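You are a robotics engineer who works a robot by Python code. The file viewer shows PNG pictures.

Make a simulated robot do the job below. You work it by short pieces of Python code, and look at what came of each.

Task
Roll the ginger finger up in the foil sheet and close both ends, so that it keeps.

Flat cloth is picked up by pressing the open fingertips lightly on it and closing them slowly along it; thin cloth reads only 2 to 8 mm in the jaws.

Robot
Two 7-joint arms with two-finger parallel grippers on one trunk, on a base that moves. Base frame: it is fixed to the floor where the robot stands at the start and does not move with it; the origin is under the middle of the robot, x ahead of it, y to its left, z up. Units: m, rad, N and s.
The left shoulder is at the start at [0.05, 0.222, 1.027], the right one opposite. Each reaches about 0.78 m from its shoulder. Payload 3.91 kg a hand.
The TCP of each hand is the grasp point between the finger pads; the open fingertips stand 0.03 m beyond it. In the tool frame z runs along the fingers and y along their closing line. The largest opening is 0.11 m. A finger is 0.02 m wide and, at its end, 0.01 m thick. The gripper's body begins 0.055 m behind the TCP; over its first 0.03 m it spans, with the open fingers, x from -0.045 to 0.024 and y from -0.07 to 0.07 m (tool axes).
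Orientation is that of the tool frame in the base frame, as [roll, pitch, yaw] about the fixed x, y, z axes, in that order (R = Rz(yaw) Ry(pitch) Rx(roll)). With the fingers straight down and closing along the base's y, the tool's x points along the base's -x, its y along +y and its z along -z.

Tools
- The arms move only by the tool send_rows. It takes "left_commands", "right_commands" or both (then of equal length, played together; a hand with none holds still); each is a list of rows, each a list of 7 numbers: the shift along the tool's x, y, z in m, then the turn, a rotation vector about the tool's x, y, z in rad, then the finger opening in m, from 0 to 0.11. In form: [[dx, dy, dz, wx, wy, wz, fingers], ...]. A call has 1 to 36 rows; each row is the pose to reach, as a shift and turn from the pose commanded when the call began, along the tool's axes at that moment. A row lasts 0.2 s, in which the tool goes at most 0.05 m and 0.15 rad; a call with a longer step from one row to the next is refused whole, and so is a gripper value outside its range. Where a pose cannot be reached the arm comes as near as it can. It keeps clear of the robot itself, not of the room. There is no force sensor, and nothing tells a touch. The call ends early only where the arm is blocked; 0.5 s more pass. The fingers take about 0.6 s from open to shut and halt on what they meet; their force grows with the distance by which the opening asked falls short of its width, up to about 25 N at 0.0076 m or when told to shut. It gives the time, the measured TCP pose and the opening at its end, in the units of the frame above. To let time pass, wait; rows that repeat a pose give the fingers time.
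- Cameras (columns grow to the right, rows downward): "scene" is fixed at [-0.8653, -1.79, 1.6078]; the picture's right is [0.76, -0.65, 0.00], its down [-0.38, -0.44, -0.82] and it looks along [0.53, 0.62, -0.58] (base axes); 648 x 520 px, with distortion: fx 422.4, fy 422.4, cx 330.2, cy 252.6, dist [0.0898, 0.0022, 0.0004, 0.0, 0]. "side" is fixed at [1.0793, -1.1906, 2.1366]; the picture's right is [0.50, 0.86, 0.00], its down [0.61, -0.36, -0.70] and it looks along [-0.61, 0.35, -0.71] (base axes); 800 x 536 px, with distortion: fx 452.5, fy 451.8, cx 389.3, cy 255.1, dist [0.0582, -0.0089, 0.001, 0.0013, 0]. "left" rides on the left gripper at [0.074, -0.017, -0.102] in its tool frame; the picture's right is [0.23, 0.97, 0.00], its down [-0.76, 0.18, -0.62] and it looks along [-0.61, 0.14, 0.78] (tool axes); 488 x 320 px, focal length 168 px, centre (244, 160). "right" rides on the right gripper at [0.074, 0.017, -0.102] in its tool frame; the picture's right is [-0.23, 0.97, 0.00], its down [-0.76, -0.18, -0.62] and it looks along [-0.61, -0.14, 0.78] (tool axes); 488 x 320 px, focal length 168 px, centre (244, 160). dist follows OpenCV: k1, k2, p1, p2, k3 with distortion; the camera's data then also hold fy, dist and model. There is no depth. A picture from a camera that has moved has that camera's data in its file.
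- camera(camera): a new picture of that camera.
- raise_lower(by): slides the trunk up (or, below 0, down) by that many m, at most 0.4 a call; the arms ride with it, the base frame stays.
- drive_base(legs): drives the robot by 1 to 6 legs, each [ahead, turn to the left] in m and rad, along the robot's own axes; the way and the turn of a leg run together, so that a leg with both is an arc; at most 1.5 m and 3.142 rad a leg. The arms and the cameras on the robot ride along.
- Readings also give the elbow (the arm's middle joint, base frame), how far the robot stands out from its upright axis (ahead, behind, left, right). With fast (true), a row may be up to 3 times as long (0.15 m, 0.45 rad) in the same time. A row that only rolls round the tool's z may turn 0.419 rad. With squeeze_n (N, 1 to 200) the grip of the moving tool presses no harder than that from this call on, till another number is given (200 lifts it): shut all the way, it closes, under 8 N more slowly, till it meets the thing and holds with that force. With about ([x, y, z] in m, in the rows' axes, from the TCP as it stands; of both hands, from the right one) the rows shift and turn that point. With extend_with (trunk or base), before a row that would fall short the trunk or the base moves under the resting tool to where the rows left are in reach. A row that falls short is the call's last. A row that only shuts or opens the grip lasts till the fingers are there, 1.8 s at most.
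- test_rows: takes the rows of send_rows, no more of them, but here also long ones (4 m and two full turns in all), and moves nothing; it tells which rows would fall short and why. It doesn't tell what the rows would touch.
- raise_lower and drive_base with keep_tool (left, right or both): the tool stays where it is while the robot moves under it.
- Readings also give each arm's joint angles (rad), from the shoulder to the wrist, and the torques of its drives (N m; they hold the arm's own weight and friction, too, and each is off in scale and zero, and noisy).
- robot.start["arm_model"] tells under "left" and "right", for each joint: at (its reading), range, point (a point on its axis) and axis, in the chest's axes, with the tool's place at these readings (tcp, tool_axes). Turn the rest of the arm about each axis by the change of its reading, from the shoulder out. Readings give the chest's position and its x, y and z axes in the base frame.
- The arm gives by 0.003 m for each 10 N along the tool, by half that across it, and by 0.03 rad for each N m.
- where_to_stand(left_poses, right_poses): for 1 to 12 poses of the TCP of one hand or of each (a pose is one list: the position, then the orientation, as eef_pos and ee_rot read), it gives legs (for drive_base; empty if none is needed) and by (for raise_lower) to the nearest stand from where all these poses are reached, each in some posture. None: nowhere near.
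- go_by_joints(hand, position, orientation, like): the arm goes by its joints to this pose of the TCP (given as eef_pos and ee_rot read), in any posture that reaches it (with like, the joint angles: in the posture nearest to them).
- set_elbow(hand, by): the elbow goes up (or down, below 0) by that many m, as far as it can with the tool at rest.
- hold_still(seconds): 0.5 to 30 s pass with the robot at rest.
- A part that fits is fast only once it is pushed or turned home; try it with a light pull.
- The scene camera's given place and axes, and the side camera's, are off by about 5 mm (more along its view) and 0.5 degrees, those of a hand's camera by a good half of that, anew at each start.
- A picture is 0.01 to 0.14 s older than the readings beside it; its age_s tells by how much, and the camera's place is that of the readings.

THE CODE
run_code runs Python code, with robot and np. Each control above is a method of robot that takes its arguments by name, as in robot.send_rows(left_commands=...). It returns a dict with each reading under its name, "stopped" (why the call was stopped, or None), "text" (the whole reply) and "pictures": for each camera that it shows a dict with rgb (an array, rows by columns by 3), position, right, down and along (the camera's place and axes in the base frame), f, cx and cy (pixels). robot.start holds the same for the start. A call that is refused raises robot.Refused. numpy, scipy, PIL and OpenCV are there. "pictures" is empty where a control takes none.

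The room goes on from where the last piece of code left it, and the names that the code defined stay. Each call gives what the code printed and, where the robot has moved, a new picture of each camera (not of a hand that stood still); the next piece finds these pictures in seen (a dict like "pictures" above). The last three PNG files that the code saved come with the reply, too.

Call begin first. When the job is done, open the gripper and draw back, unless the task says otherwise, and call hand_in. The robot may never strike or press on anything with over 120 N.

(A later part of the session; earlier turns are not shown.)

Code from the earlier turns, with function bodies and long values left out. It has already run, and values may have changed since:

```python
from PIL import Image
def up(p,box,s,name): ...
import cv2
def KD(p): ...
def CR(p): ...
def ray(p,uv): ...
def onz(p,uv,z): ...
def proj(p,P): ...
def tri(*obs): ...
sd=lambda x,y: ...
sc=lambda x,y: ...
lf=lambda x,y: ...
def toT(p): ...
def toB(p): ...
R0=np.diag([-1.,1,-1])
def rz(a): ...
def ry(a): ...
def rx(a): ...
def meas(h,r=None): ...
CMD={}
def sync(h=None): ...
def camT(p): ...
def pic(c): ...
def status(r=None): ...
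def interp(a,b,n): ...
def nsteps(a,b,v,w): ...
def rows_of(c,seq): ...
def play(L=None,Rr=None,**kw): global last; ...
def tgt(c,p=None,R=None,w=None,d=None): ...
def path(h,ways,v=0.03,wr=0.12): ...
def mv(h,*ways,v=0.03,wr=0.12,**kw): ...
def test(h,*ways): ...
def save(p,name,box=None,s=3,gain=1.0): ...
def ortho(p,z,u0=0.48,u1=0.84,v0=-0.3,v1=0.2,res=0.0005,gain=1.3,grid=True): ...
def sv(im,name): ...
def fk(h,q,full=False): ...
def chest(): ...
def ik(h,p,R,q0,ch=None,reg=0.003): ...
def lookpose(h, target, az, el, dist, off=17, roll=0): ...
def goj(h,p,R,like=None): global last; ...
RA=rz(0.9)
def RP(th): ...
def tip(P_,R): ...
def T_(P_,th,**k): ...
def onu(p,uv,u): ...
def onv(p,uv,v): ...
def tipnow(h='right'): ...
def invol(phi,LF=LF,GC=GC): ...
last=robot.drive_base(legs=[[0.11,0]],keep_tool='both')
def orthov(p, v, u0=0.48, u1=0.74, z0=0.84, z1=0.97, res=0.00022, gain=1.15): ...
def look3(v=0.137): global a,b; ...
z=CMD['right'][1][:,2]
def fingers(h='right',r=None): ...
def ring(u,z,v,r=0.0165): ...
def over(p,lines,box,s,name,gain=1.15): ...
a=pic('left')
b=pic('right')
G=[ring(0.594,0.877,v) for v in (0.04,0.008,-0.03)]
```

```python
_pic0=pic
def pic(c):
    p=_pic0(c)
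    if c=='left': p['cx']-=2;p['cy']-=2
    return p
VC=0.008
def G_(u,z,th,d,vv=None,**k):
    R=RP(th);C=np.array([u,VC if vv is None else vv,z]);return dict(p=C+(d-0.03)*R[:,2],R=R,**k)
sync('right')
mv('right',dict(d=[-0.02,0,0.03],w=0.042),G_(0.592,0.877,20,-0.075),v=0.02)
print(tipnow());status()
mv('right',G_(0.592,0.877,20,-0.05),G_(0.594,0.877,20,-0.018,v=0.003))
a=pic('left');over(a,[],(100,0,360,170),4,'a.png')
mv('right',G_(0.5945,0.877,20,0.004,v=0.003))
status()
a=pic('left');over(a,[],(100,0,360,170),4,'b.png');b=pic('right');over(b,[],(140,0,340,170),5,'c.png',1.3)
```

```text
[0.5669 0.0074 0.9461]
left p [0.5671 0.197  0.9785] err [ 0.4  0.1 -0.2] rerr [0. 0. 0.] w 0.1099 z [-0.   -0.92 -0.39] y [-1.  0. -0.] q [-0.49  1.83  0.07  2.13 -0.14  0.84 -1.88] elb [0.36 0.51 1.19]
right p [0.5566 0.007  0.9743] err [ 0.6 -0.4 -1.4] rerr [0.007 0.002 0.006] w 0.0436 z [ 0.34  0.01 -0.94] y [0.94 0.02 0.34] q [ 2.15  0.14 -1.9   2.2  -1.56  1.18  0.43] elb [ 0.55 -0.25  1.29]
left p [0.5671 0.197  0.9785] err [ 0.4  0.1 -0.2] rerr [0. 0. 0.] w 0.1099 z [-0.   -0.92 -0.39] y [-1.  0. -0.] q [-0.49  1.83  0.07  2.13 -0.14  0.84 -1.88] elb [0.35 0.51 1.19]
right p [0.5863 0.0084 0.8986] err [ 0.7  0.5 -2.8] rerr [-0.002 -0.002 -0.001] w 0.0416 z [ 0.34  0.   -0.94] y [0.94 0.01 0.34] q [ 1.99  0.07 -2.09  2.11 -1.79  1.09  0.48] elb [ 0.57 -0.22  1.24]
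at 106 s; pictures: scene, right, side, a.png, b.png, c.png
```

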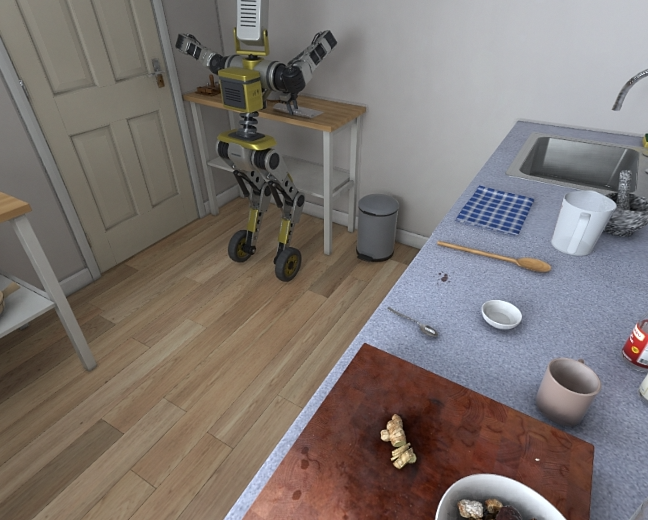

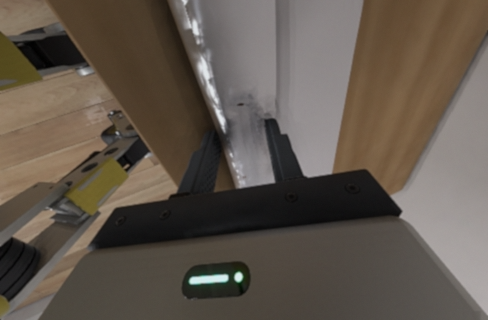

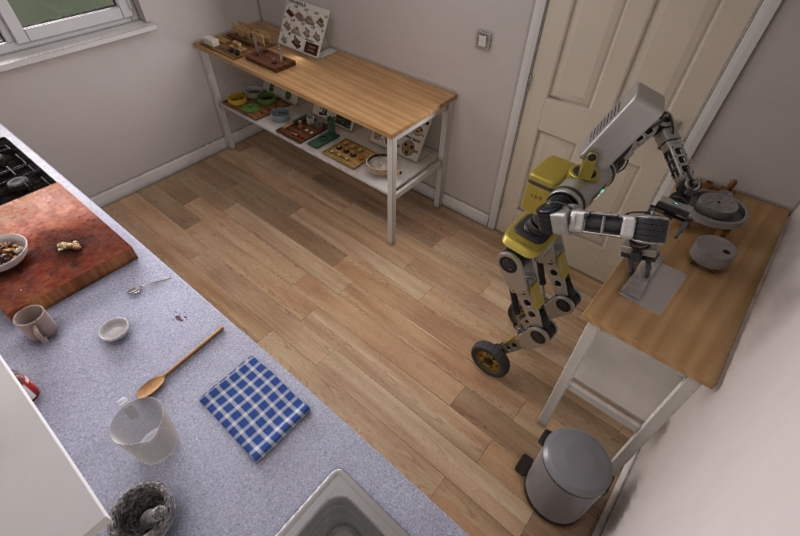

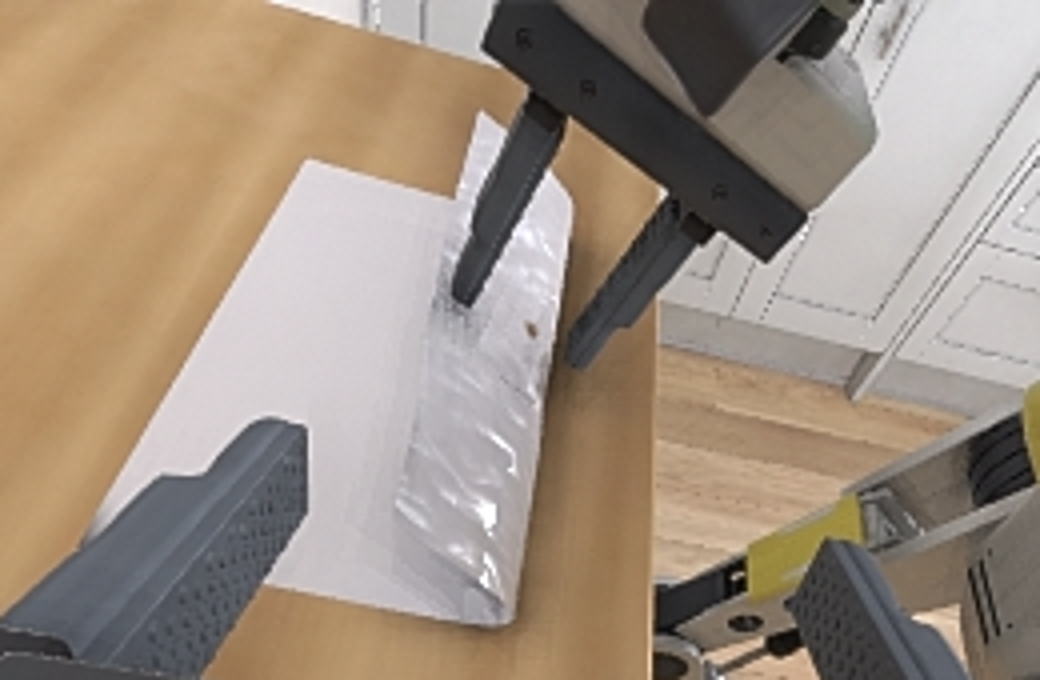

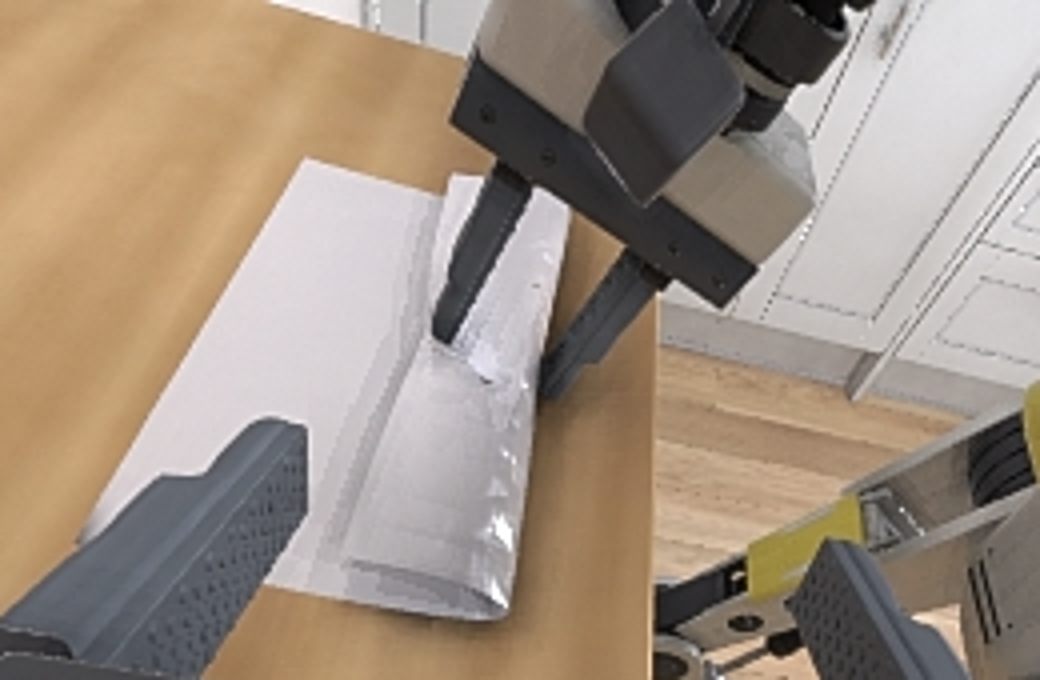

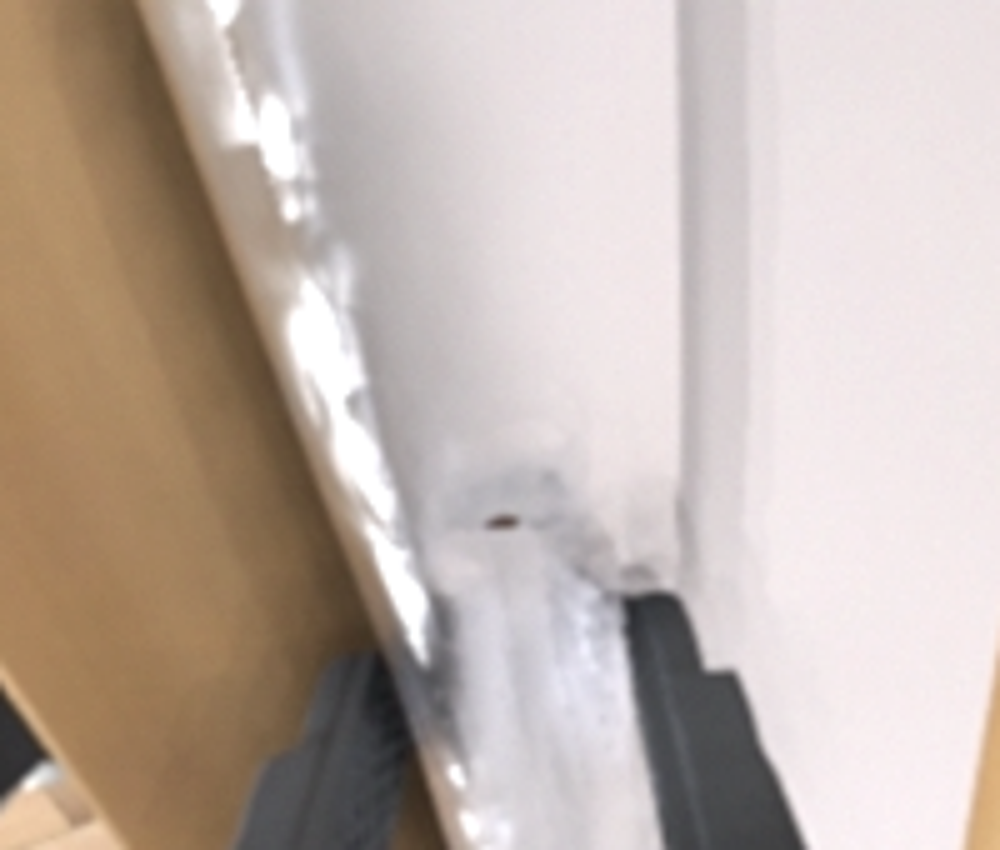

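```python
CMD['right'][0]=CMD['right'][0]+np.array([0.0006,0,-0.0018])
mv('right',G_(0.5945,0.877,20,0.006))
mv('right',dict(w=0.028,n=4),dict(n=2),squeeze_n=8)
status()
a=pic('left');over(a,[],(100,0,360,170),4,'a.png')
mv('right',G_(0.5945,0.8775,0,0.006),G_(0.5945,0.878,-24,0.006),wr=0.05)
status()
a=pic('left');over(a,[],(100,0,360,170),4,'b.png');b=pic('right');over(b,[],(140,0,340,170),5,'c.png',1.3)
```

```text
left p [0.5671 0.197  0.9785] err [ 0.4  0.1 -0.2] rerr [0. 0. 0.] w 0.1099 z [-0.   -0.92 -0.39] y [-1.  0. -0.] q [-0.49  1.83  0.07  2.13 -0.14  0.84 -1.88] elb [0.35 0.51 1.19]
right p [0.5863 0.0084 0.8986] err [ 0.   0.5 -1. ] rerr [-0.002 -0.002 -0.001] w 0.0366 z [ 0.34  0.   -0.94] y [0.94 0.01 0.34] q [ 1.99  0.07 -2.09  2.11 -1.79  1.09  0.48] elb [ 0.57 -0.22  1.24]
left p [0.5669 0.197  0.9785] err [ 0.2  0.  -0.2] rerr [0. 0. 0.] w 0.1099 z [-0.   -0.92 -0.39] y [-1.  0. -0.] q [-0.5   1.83  0.08  2.13 -0.14  0.84 -1.88] elb [0.35 0.51 1.19]
right p [0.6033 0.008  0.9012] err [-1.  -0.2  1.3] rerr [ 0.005 -0.003 -0.001] w 0.0356 z [-0.4  -0.   -0.91] y [ 0.91  0.02 -0.4 ] q [ 1.71  0.16 -1.93  1.52 -1.    1.38 -0.38] elb [ 0.59 -0.25  1.17]
at 116 s; pictures: scene, right, side, a.png, b.png, c.png
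```

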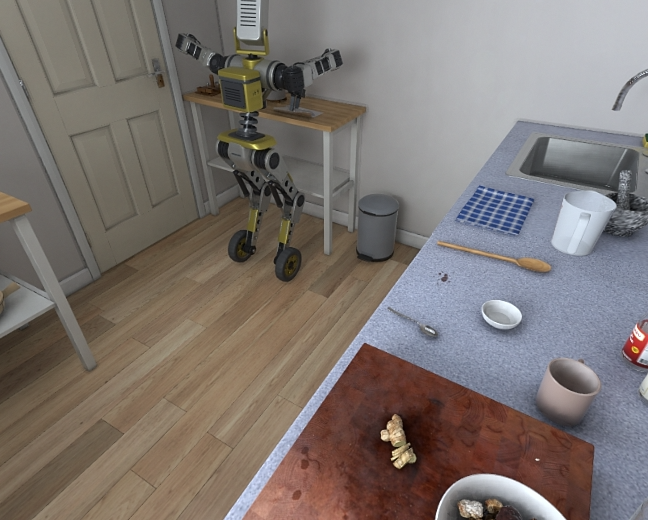

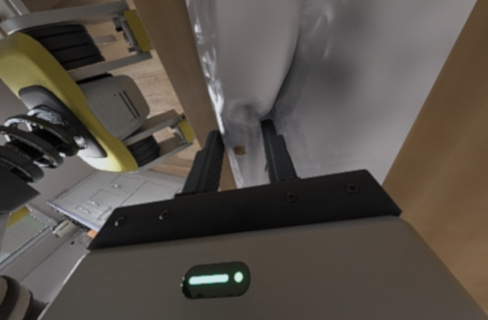

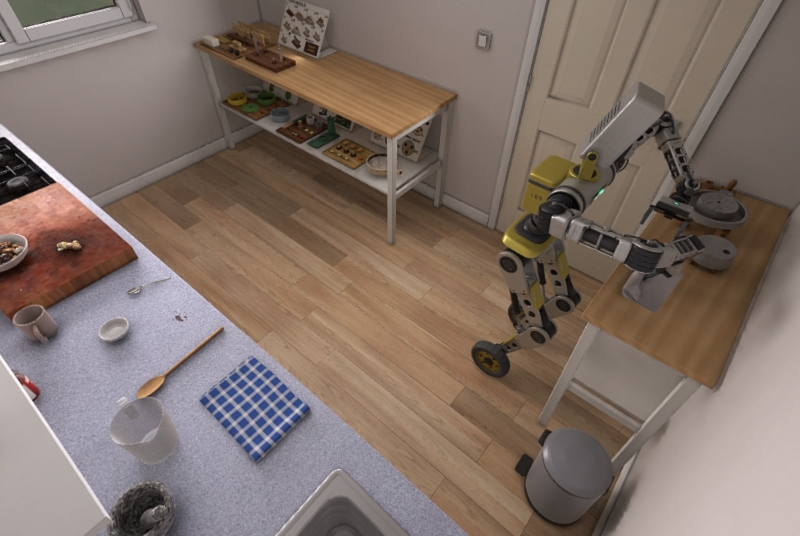

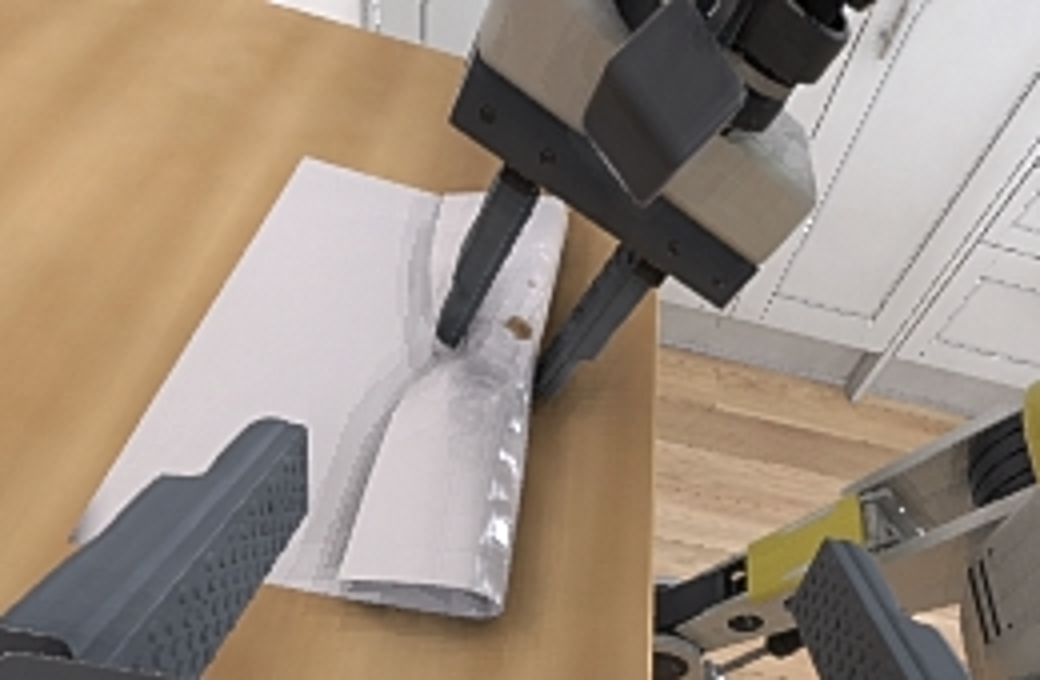

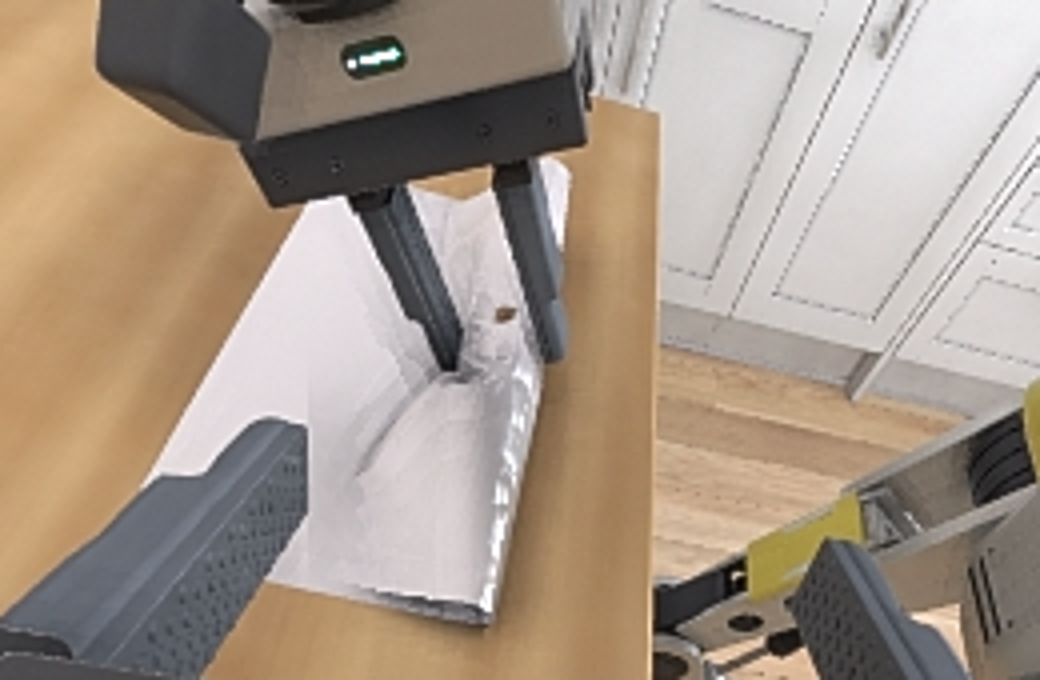

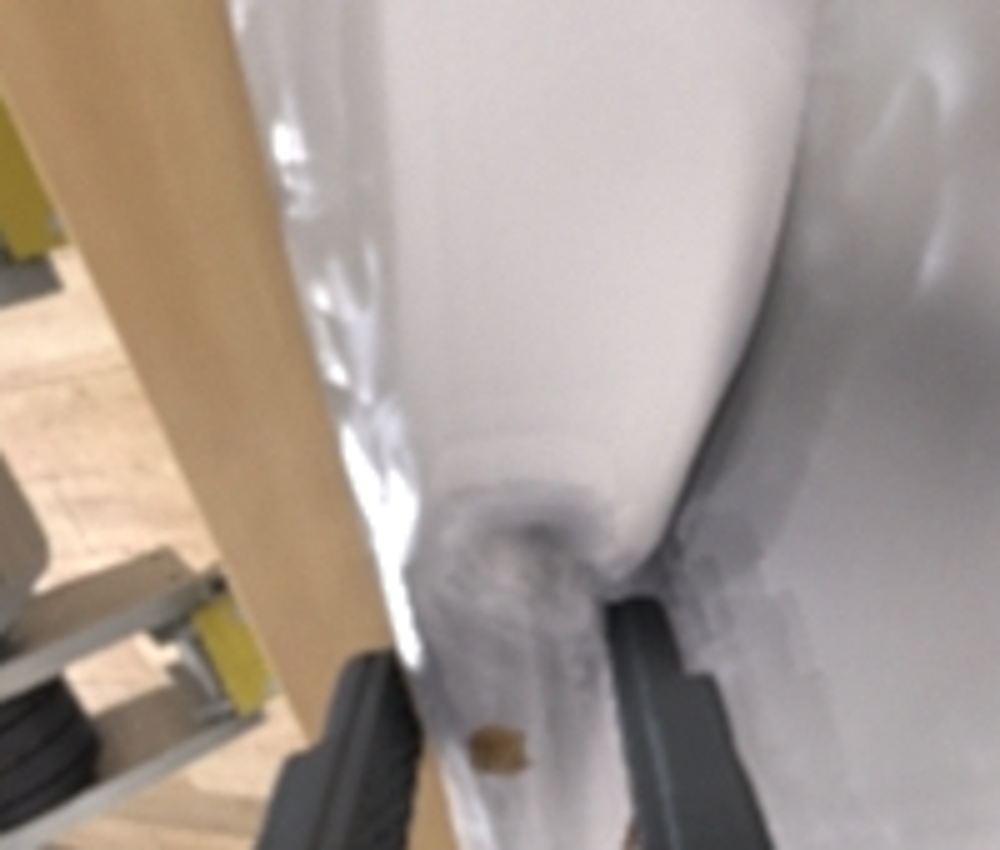

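```python
mv('right',G_(0.5945,0.880,-20,0.004,w=0.043,n=3))
mv('right',G_(0.5945,0.880,-20,-0.03,v=0.006),G_(0.5945,0.877,-10,-0.09,w=0.08,v=0.02))
status()
a=pic('left');over(a,[],(100,0,360,170),4,'a.png');sv(orthov(a,0.137),'b.png');b=pic('right');over(b,[ring(0.594,0.877,v) for v in (0.04,0.008,-0.03)],(140,0,340,180),5,'c.png',1.3)
```

```text
left p [0.5671 0.197  0.9784] err [ 0.4  0.1 -0.3] rerr [0.    0.001 0.   ] w 0.1099 z [-0.   -0.92 -0.39] y [-1.  0. -0.] q [-0.5   1.83  0.08  2.13 -0.14  0.84 -1.88] elb [0.35 0.51 1.19]
right p [0.6143 0.007  0.9956] err [-1.  -1.4  0.4] rerr [ 0.003 -0.004 -0.002] w 0.0798 z [-0.17  0.   -0.99] y [ 0.99  0.01 -0.17] q [ 1.94  0.21 -1.83  1.67 -1.05  1.41 -0.24] elb [ 0.57 -0.27  1.23]
at 120 s; pictures: scene, right, side, a.png, b.png, c.png
```

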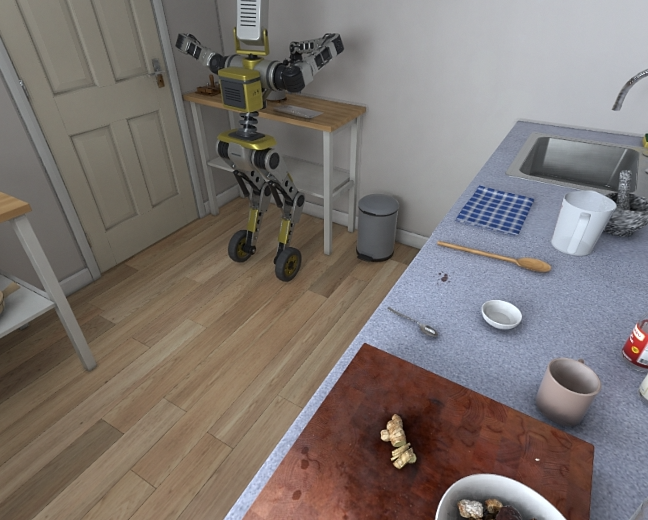

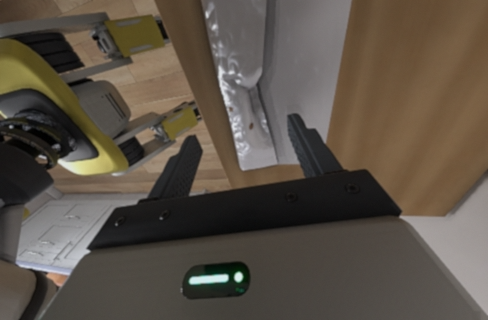

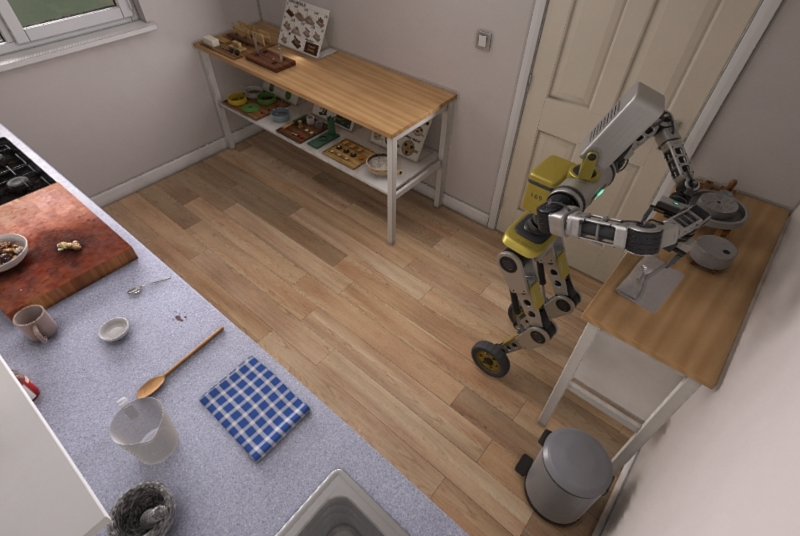

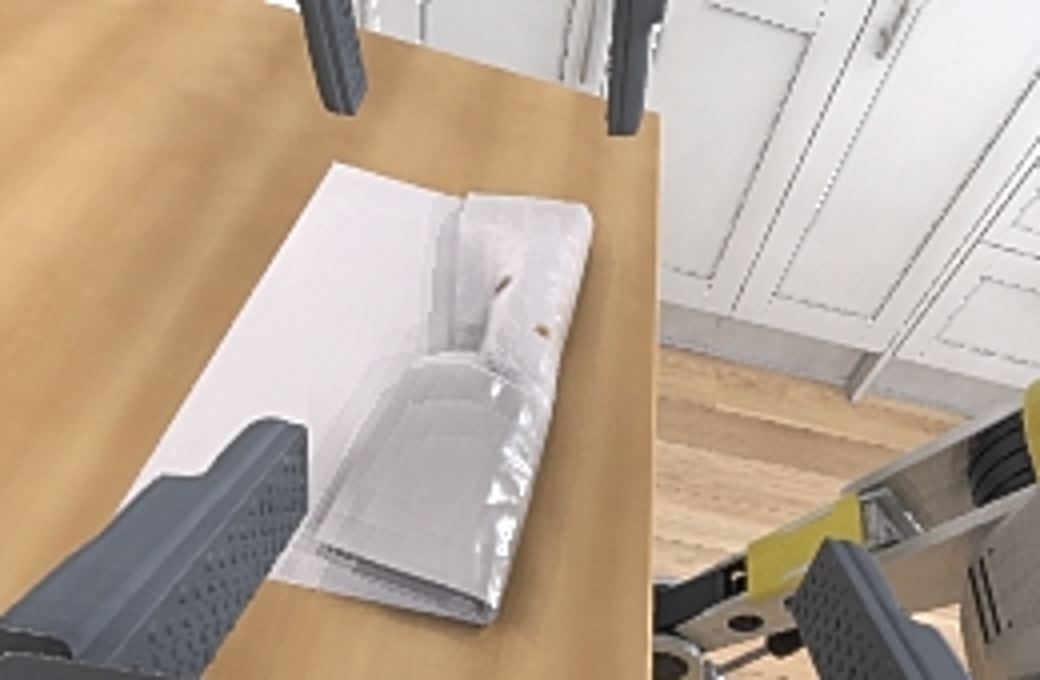

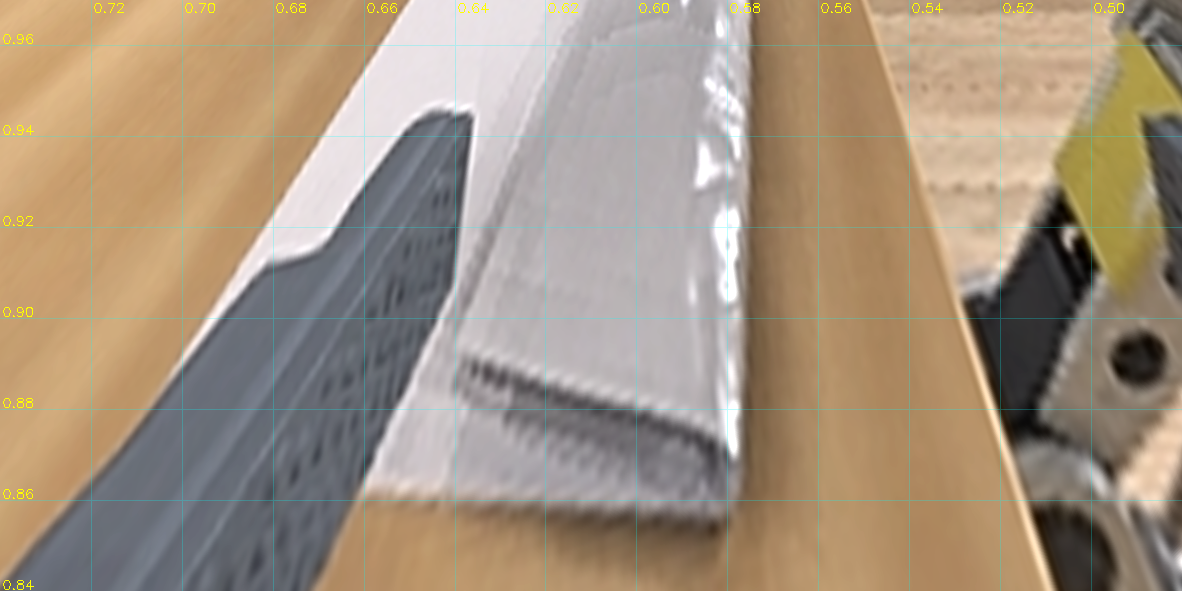

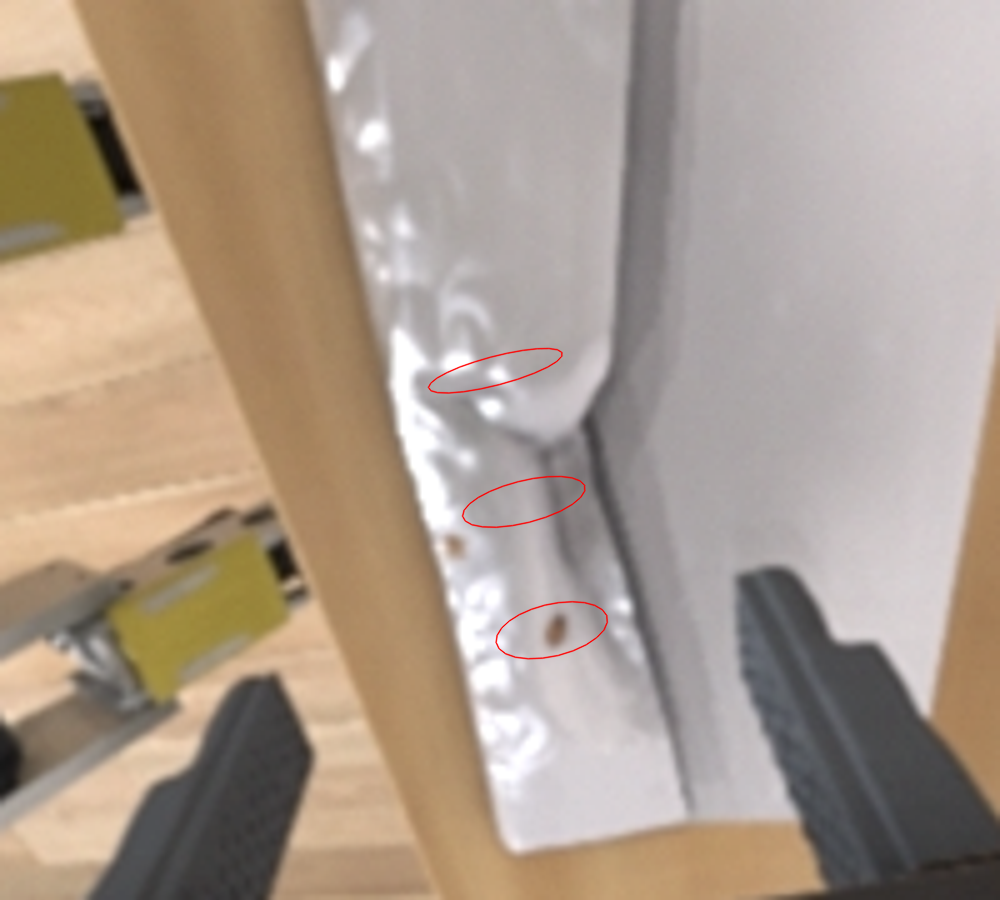

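```python
mv('right',dict(p=[0.64,0.0,1.0],R=RA@R0,w=0.11),v=0.03)
b=pic('right');a=pic('left')
sv(ortho(b,0.877,0.5,0.74,-0.14,0.16,0.0003,gain=1.2),'b.png');sv(ortho(a,0.877,0.5,0.74,-0.14,0.16,0.0003,gain=1.1),'a.png')
def RQ(th,yaw=0.9): return rz(yaw)@ry(-th)@R0
cp,cR=chest()
for back in (0.08,0.12):
    q=np.array(last['right_joint angles'])
    for th,P_ in [(35,[0.58,0.007,0.95]),(70,[0.595,0.007,0.91]),(70,[0.71,0.007,0.885])]:
        R=RQ(th);q,e1,e2,el_=ik('right',tip(P_,R),R,q,ch=(cp+[-back,0,0],cR));print(back,th,q.round(2),round(e1,3),round(e2,2),el_.round(2))
```

```text
0.08 35 [ 1.86  0.22 -1.81  2.09 -2.    1.46 -1.22] 0.0 0.0 [ 0.5  -0.27  1.21]
0.08 70 [ 1.7  -0.05 -2.22  2.14 -2.73  1.83 -0.75] 0.0 0.0 [ 0.51 -0.19  1.16]
0.08 70 [ 1.69  0.01 -2.29  1.77 -2.81  1.43 -0.85] 0.0 0.0 [ 0.51 -0.21  1.15]
0.12 35 [ 1.86  0.24 -1.83  1.97 -2.    1.39 -1.34] 0.0 0.0 [ 0.46 -0.27  1.21]
0.12 70 [ 1.68  0.03 -2.19  2.04 -2.8   1.71 -0.86] 0.0 0.0 [ 0.47 -0.22  1.15]
0.12 70 [ 1.66  0.04 -2.26  1.63 -2.83  1.31 -0.92] 0.0 0.0 [ 0.48 -0.22  1.14]
at 123 s; pictures: scene, right, side, b.png, a.png
```

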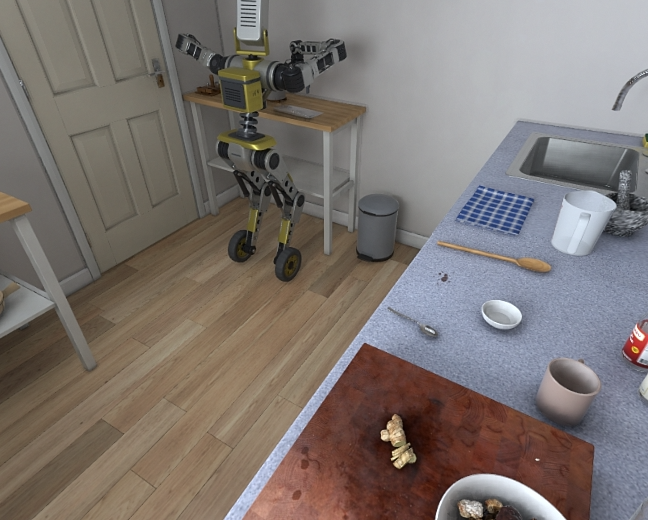

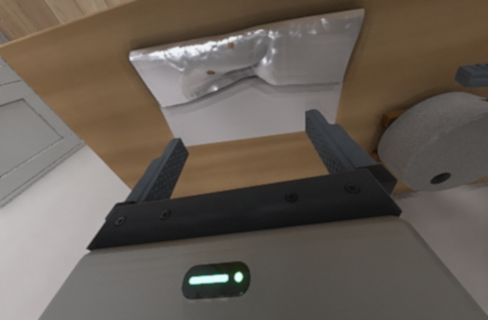

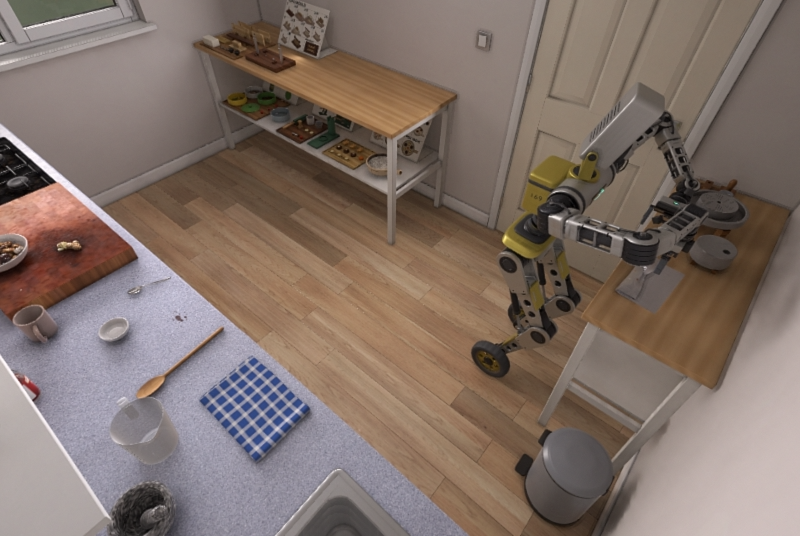

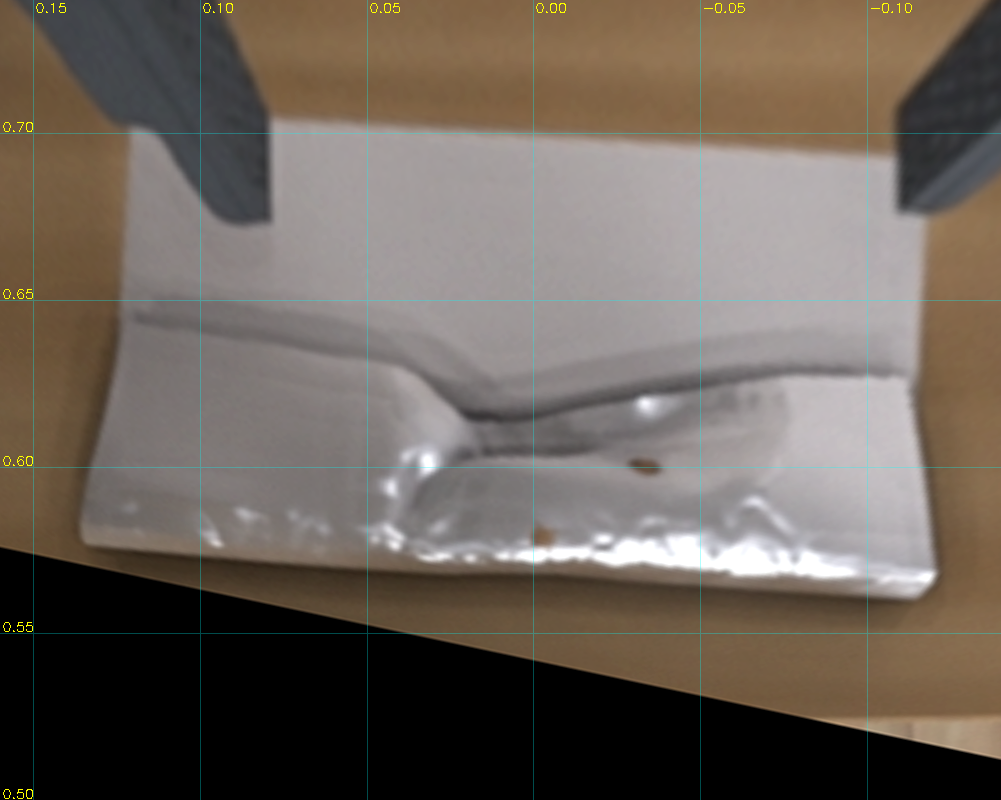

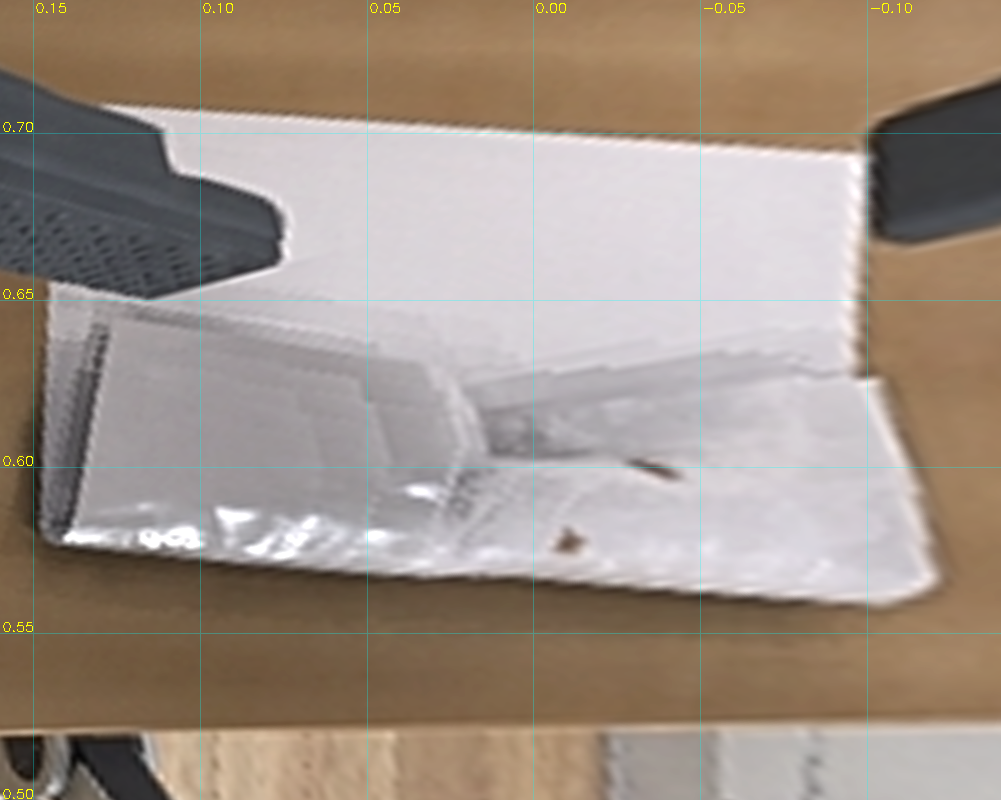

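```python
YW=-3.5
def RQ(th,yaw=None): return rz(YW if yaw is None else yaw)@ry(-th)@rz(180)@R0
mv('right',dict(p=[0.58,0.0,1.0],R=rz(-90)@R0,w=0.056),dict(p=[0.57,0.0,1.0],R=RQ(0)),wr=0.14)
last=robot.drive_base(legs=[[-0.09,0]],keep_tool='left'); sync(); print(last['robot x, y, heading'],last['stopped'],chest()[0])
def rail(C,x,h,th=70,**k):
    # C: roll centre; x: distance of contact from the fingertips; h: underside's distance from the centre
    R=RQ(th);return dict(p=np.array(C)+(h+0.01)*R[:,0]+(x-0.03)*R[:,2],R=R,**k)
C0=np.array([0.586,0.006,0.877])
test('right',rail(C0,0.005,0.07,40),rail(C0,0.005,0.05),rail(C0,0.005,0.018),rail(C0+[0.055,0,0],0.06,0.018))
mv('right',rail(C0,0.005,0.07,40),rail(C0,0.008,0.045),v=0.02,wr=0.1)
status()
a=pic('left');over(a,fingers(),(100,0,360,170),4,'a.png');b=pic('right');over(b,[],(100,0,400,200),3.5,'c.png',1.2)
```

```text
[0.1503, 0.0477, 0.312] None [ 1.59206375e-01 -7.55096384e-04  1.12790000e+00]
every row is in reach
left p [0.5679 0.197  0.9788] err [-0.4  0.   0.2] rerr [-0.    -0.001 -0.   ] w 0.1099 z [-0.   -0.92 -0.39] y [-1.  0. -0.] q [-0.94  2.09  0.48  1.79  0.11  0.94 -2.  ] elb [0.35 0.48 1.2 ]
right p [0.5829 0.0063 0.9365] err [-1.2  0.2  0.3] rerr [ 0.002 -0.001 -0.001] w 0.0556 z [ 0.94 -0.06 -0.34] y [-0.06 -1.   -0.  ] q [ 1.93 -0.17 -2.29  2.06 -2.48  1.66  2.56] elb [ 0.48 -0.16  1.22]
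at 134 s; pictures: scene, right, side, a.png, c.png
```

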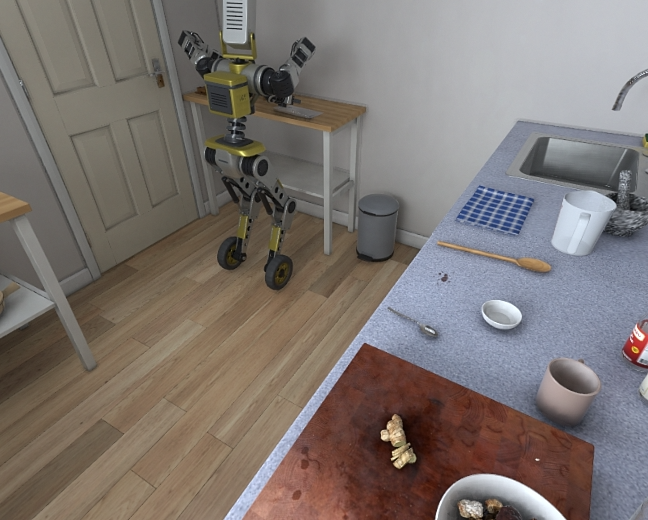

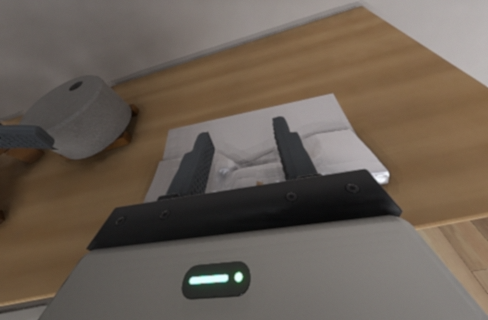

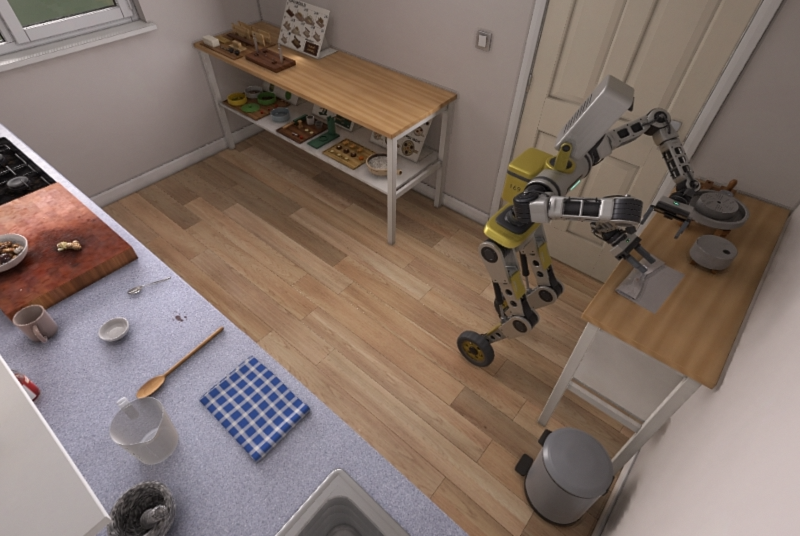

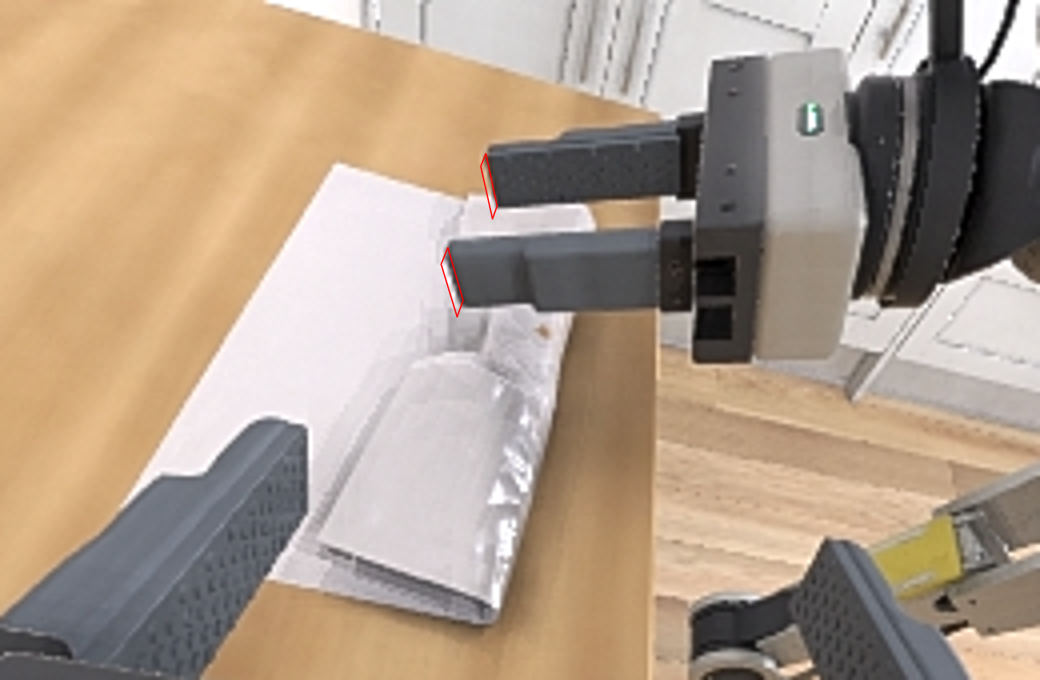

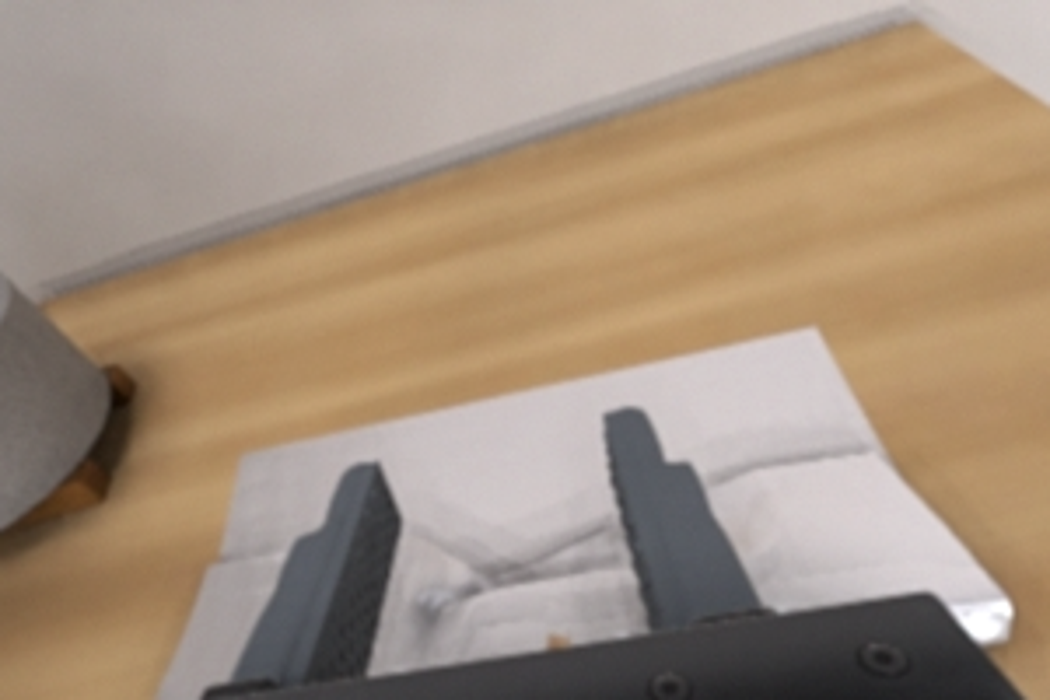

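```python
def wm(h='right'):
    cp,cR=chest();ax=fk(h,last[h+'_joint angles'],True)[3][4:]@cR.T
    return np.linalg.solve(ax,np.array(last[h+'_joint torques'][4:]))
def push(M0,L=0.205,h='right'):
    R=meas(h)[1];dM=-(wm(h)-M0)      # moment of the outside force about the wrist
    return (R.T@np.cross(dM,R[:,2])/L)[:2].round(1), round(float(dM@R[:,2]),2)
mv('right',rail(C0,0.008,0.036),v=0.004);M0=wm();print(M0)
for hh in np.arange(0.030,0.010,-0.002):
    mv('right',rail(C0,0.008,hh,n=2),v=0.003)
    p,R=meas('right');f=push(M0);print(round(hh,4),f,(R.T@(p-CMD['right'][0])*1000).round(1))
    if f[0][0]>3.5: break
a=pic('left');over(a,[],(100,0,360,170),4,'a.png');b=pic('right');over(b,[],(100,0,400,200),3.5,'c.png',1.2)
```

```text
[-0.02390126 -0.91766363  0.32384875]
0.03 (array([-0.1, -0.4]), 0.04) [ 0.3  0.4 -1.2]
0.028 (array([-0.5, -0.5]), 0.0) [ 2.3  1.  -0.4]
0.026 (array([-0.7, -0.5]), -0.01) [ 0.4  1.2 -1. ]
0.024 (array([-0.4, -1.2]), 0.03) [ 1.4 -0.4  0.3]
0.022 (array([-0.4, -0.2]), 0.02) [ 1.8  1.1 -1.3]
0.02 (array([-0.3, -0. ]), 0.04) [-0.5  1.  -1.1]
0.018 (array([-0.7, -0.6]), 0.02) [ 1.6  0.9 -1.4]
0.016 (array([-0.2, -0.2]), -0.02) [ 1.8  0.5 -1.9]
0.014 (array([-0.5, -0.4]), 0.0) [ 0.4  1.4 -1. ]
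0.012 (array([-0.3, -1.2]), -0.02) [-0.1  0.4 -1.6]
at 142 s; pictures: scene, right, side, a.png, c.png
```

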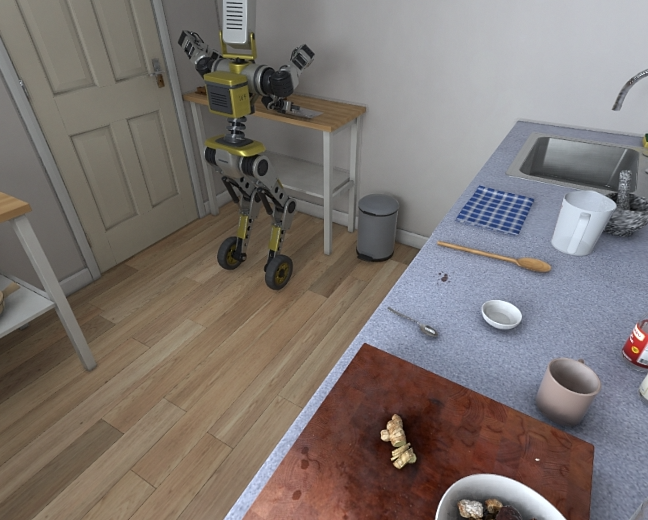

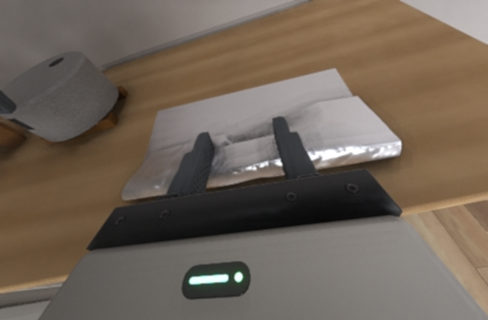

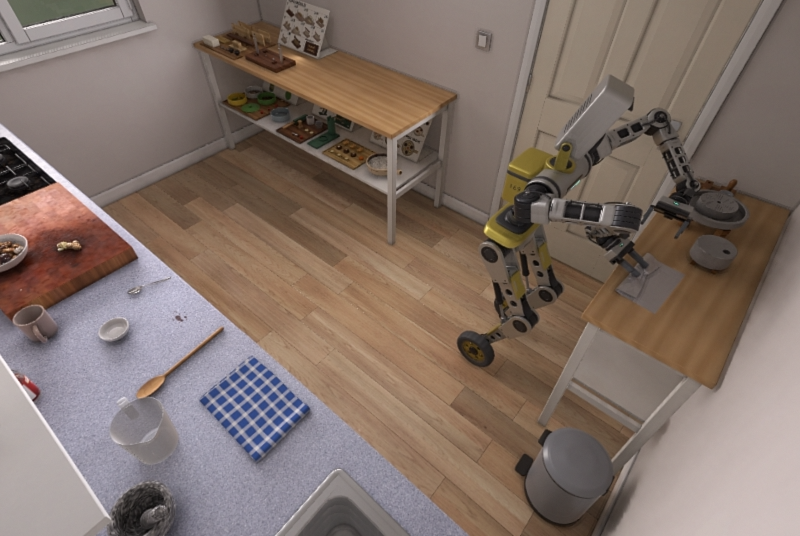

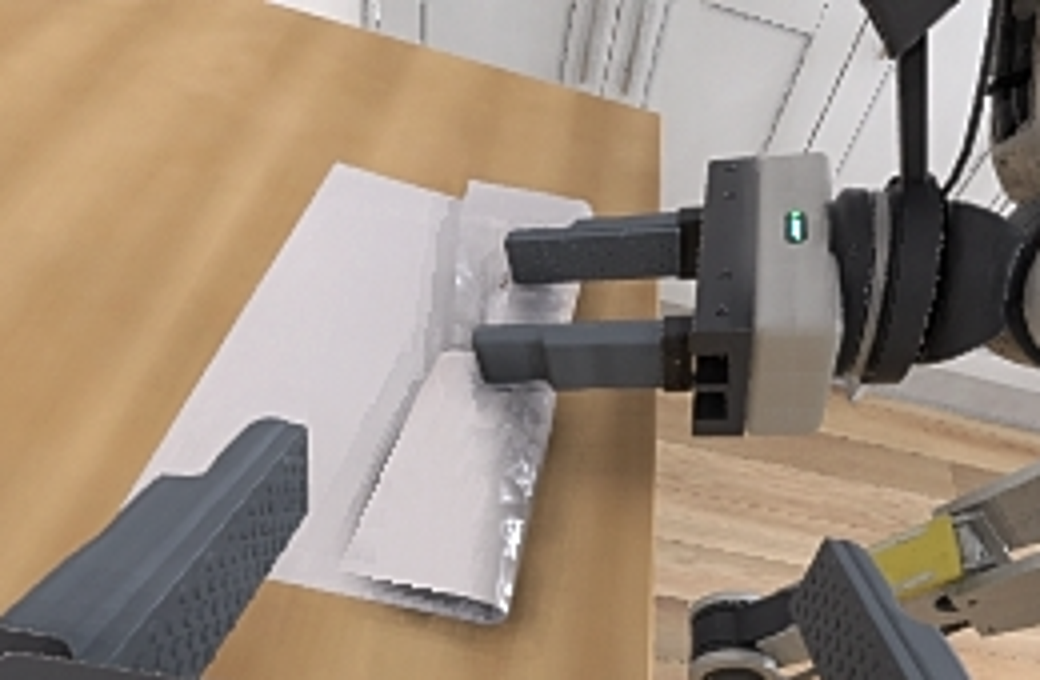

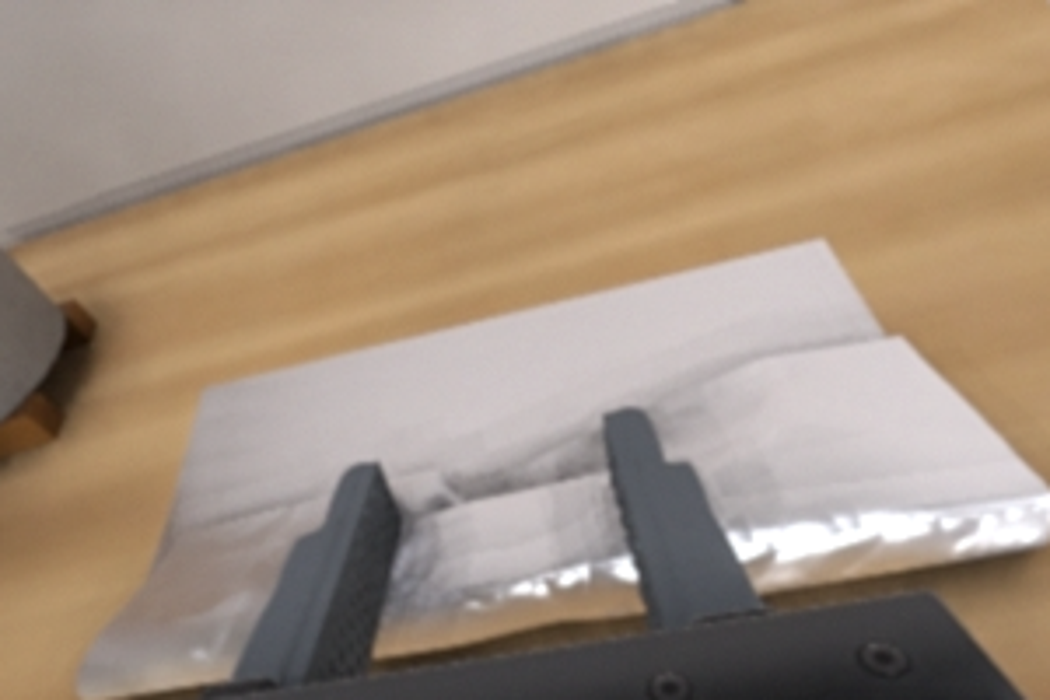

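```python
for hh in np.arange(0.011,0.002,-0.001):
    mv('right',rail(C0,0.008,hh,n=2),v=0.003)
    p,R=meas('right');f=push(M0);print(round(hh,4),f,(R.T@(p-CMD['right'][0])*1000).round(1),last['right_joint torques'])
    if f[0][0]>3.5: break
a=pic('left');over(a,[],(100,0,360,170),4,'a.png');b=pic('right');over(b,[],(100,0,400,200),3.5,'c.png',1.2)
```

```text
0.011 (array([-0.4, -0.6]), 0.0) [ 1.  -0.4 -0.9] [8.74, 0.7, 2.67, 0.54, -0.68, 0.75, -0.08]
0.01 (array([ 2.1, -1. ]), -0.05) [ 1.6 -0.1 -1.4] [7.86, 0.63, 2.49, 1.03, -0.34, 0.36, -0.03]
0.009 (array([ 5., -1.]), -0.08) [ 2.4 -0.1 -1.2] [6.9, 0.51, 2.23, 1.39, -0.04, -0.14, 0.0]
at 144 s; pictures: scene, side, a.png, c.png
```

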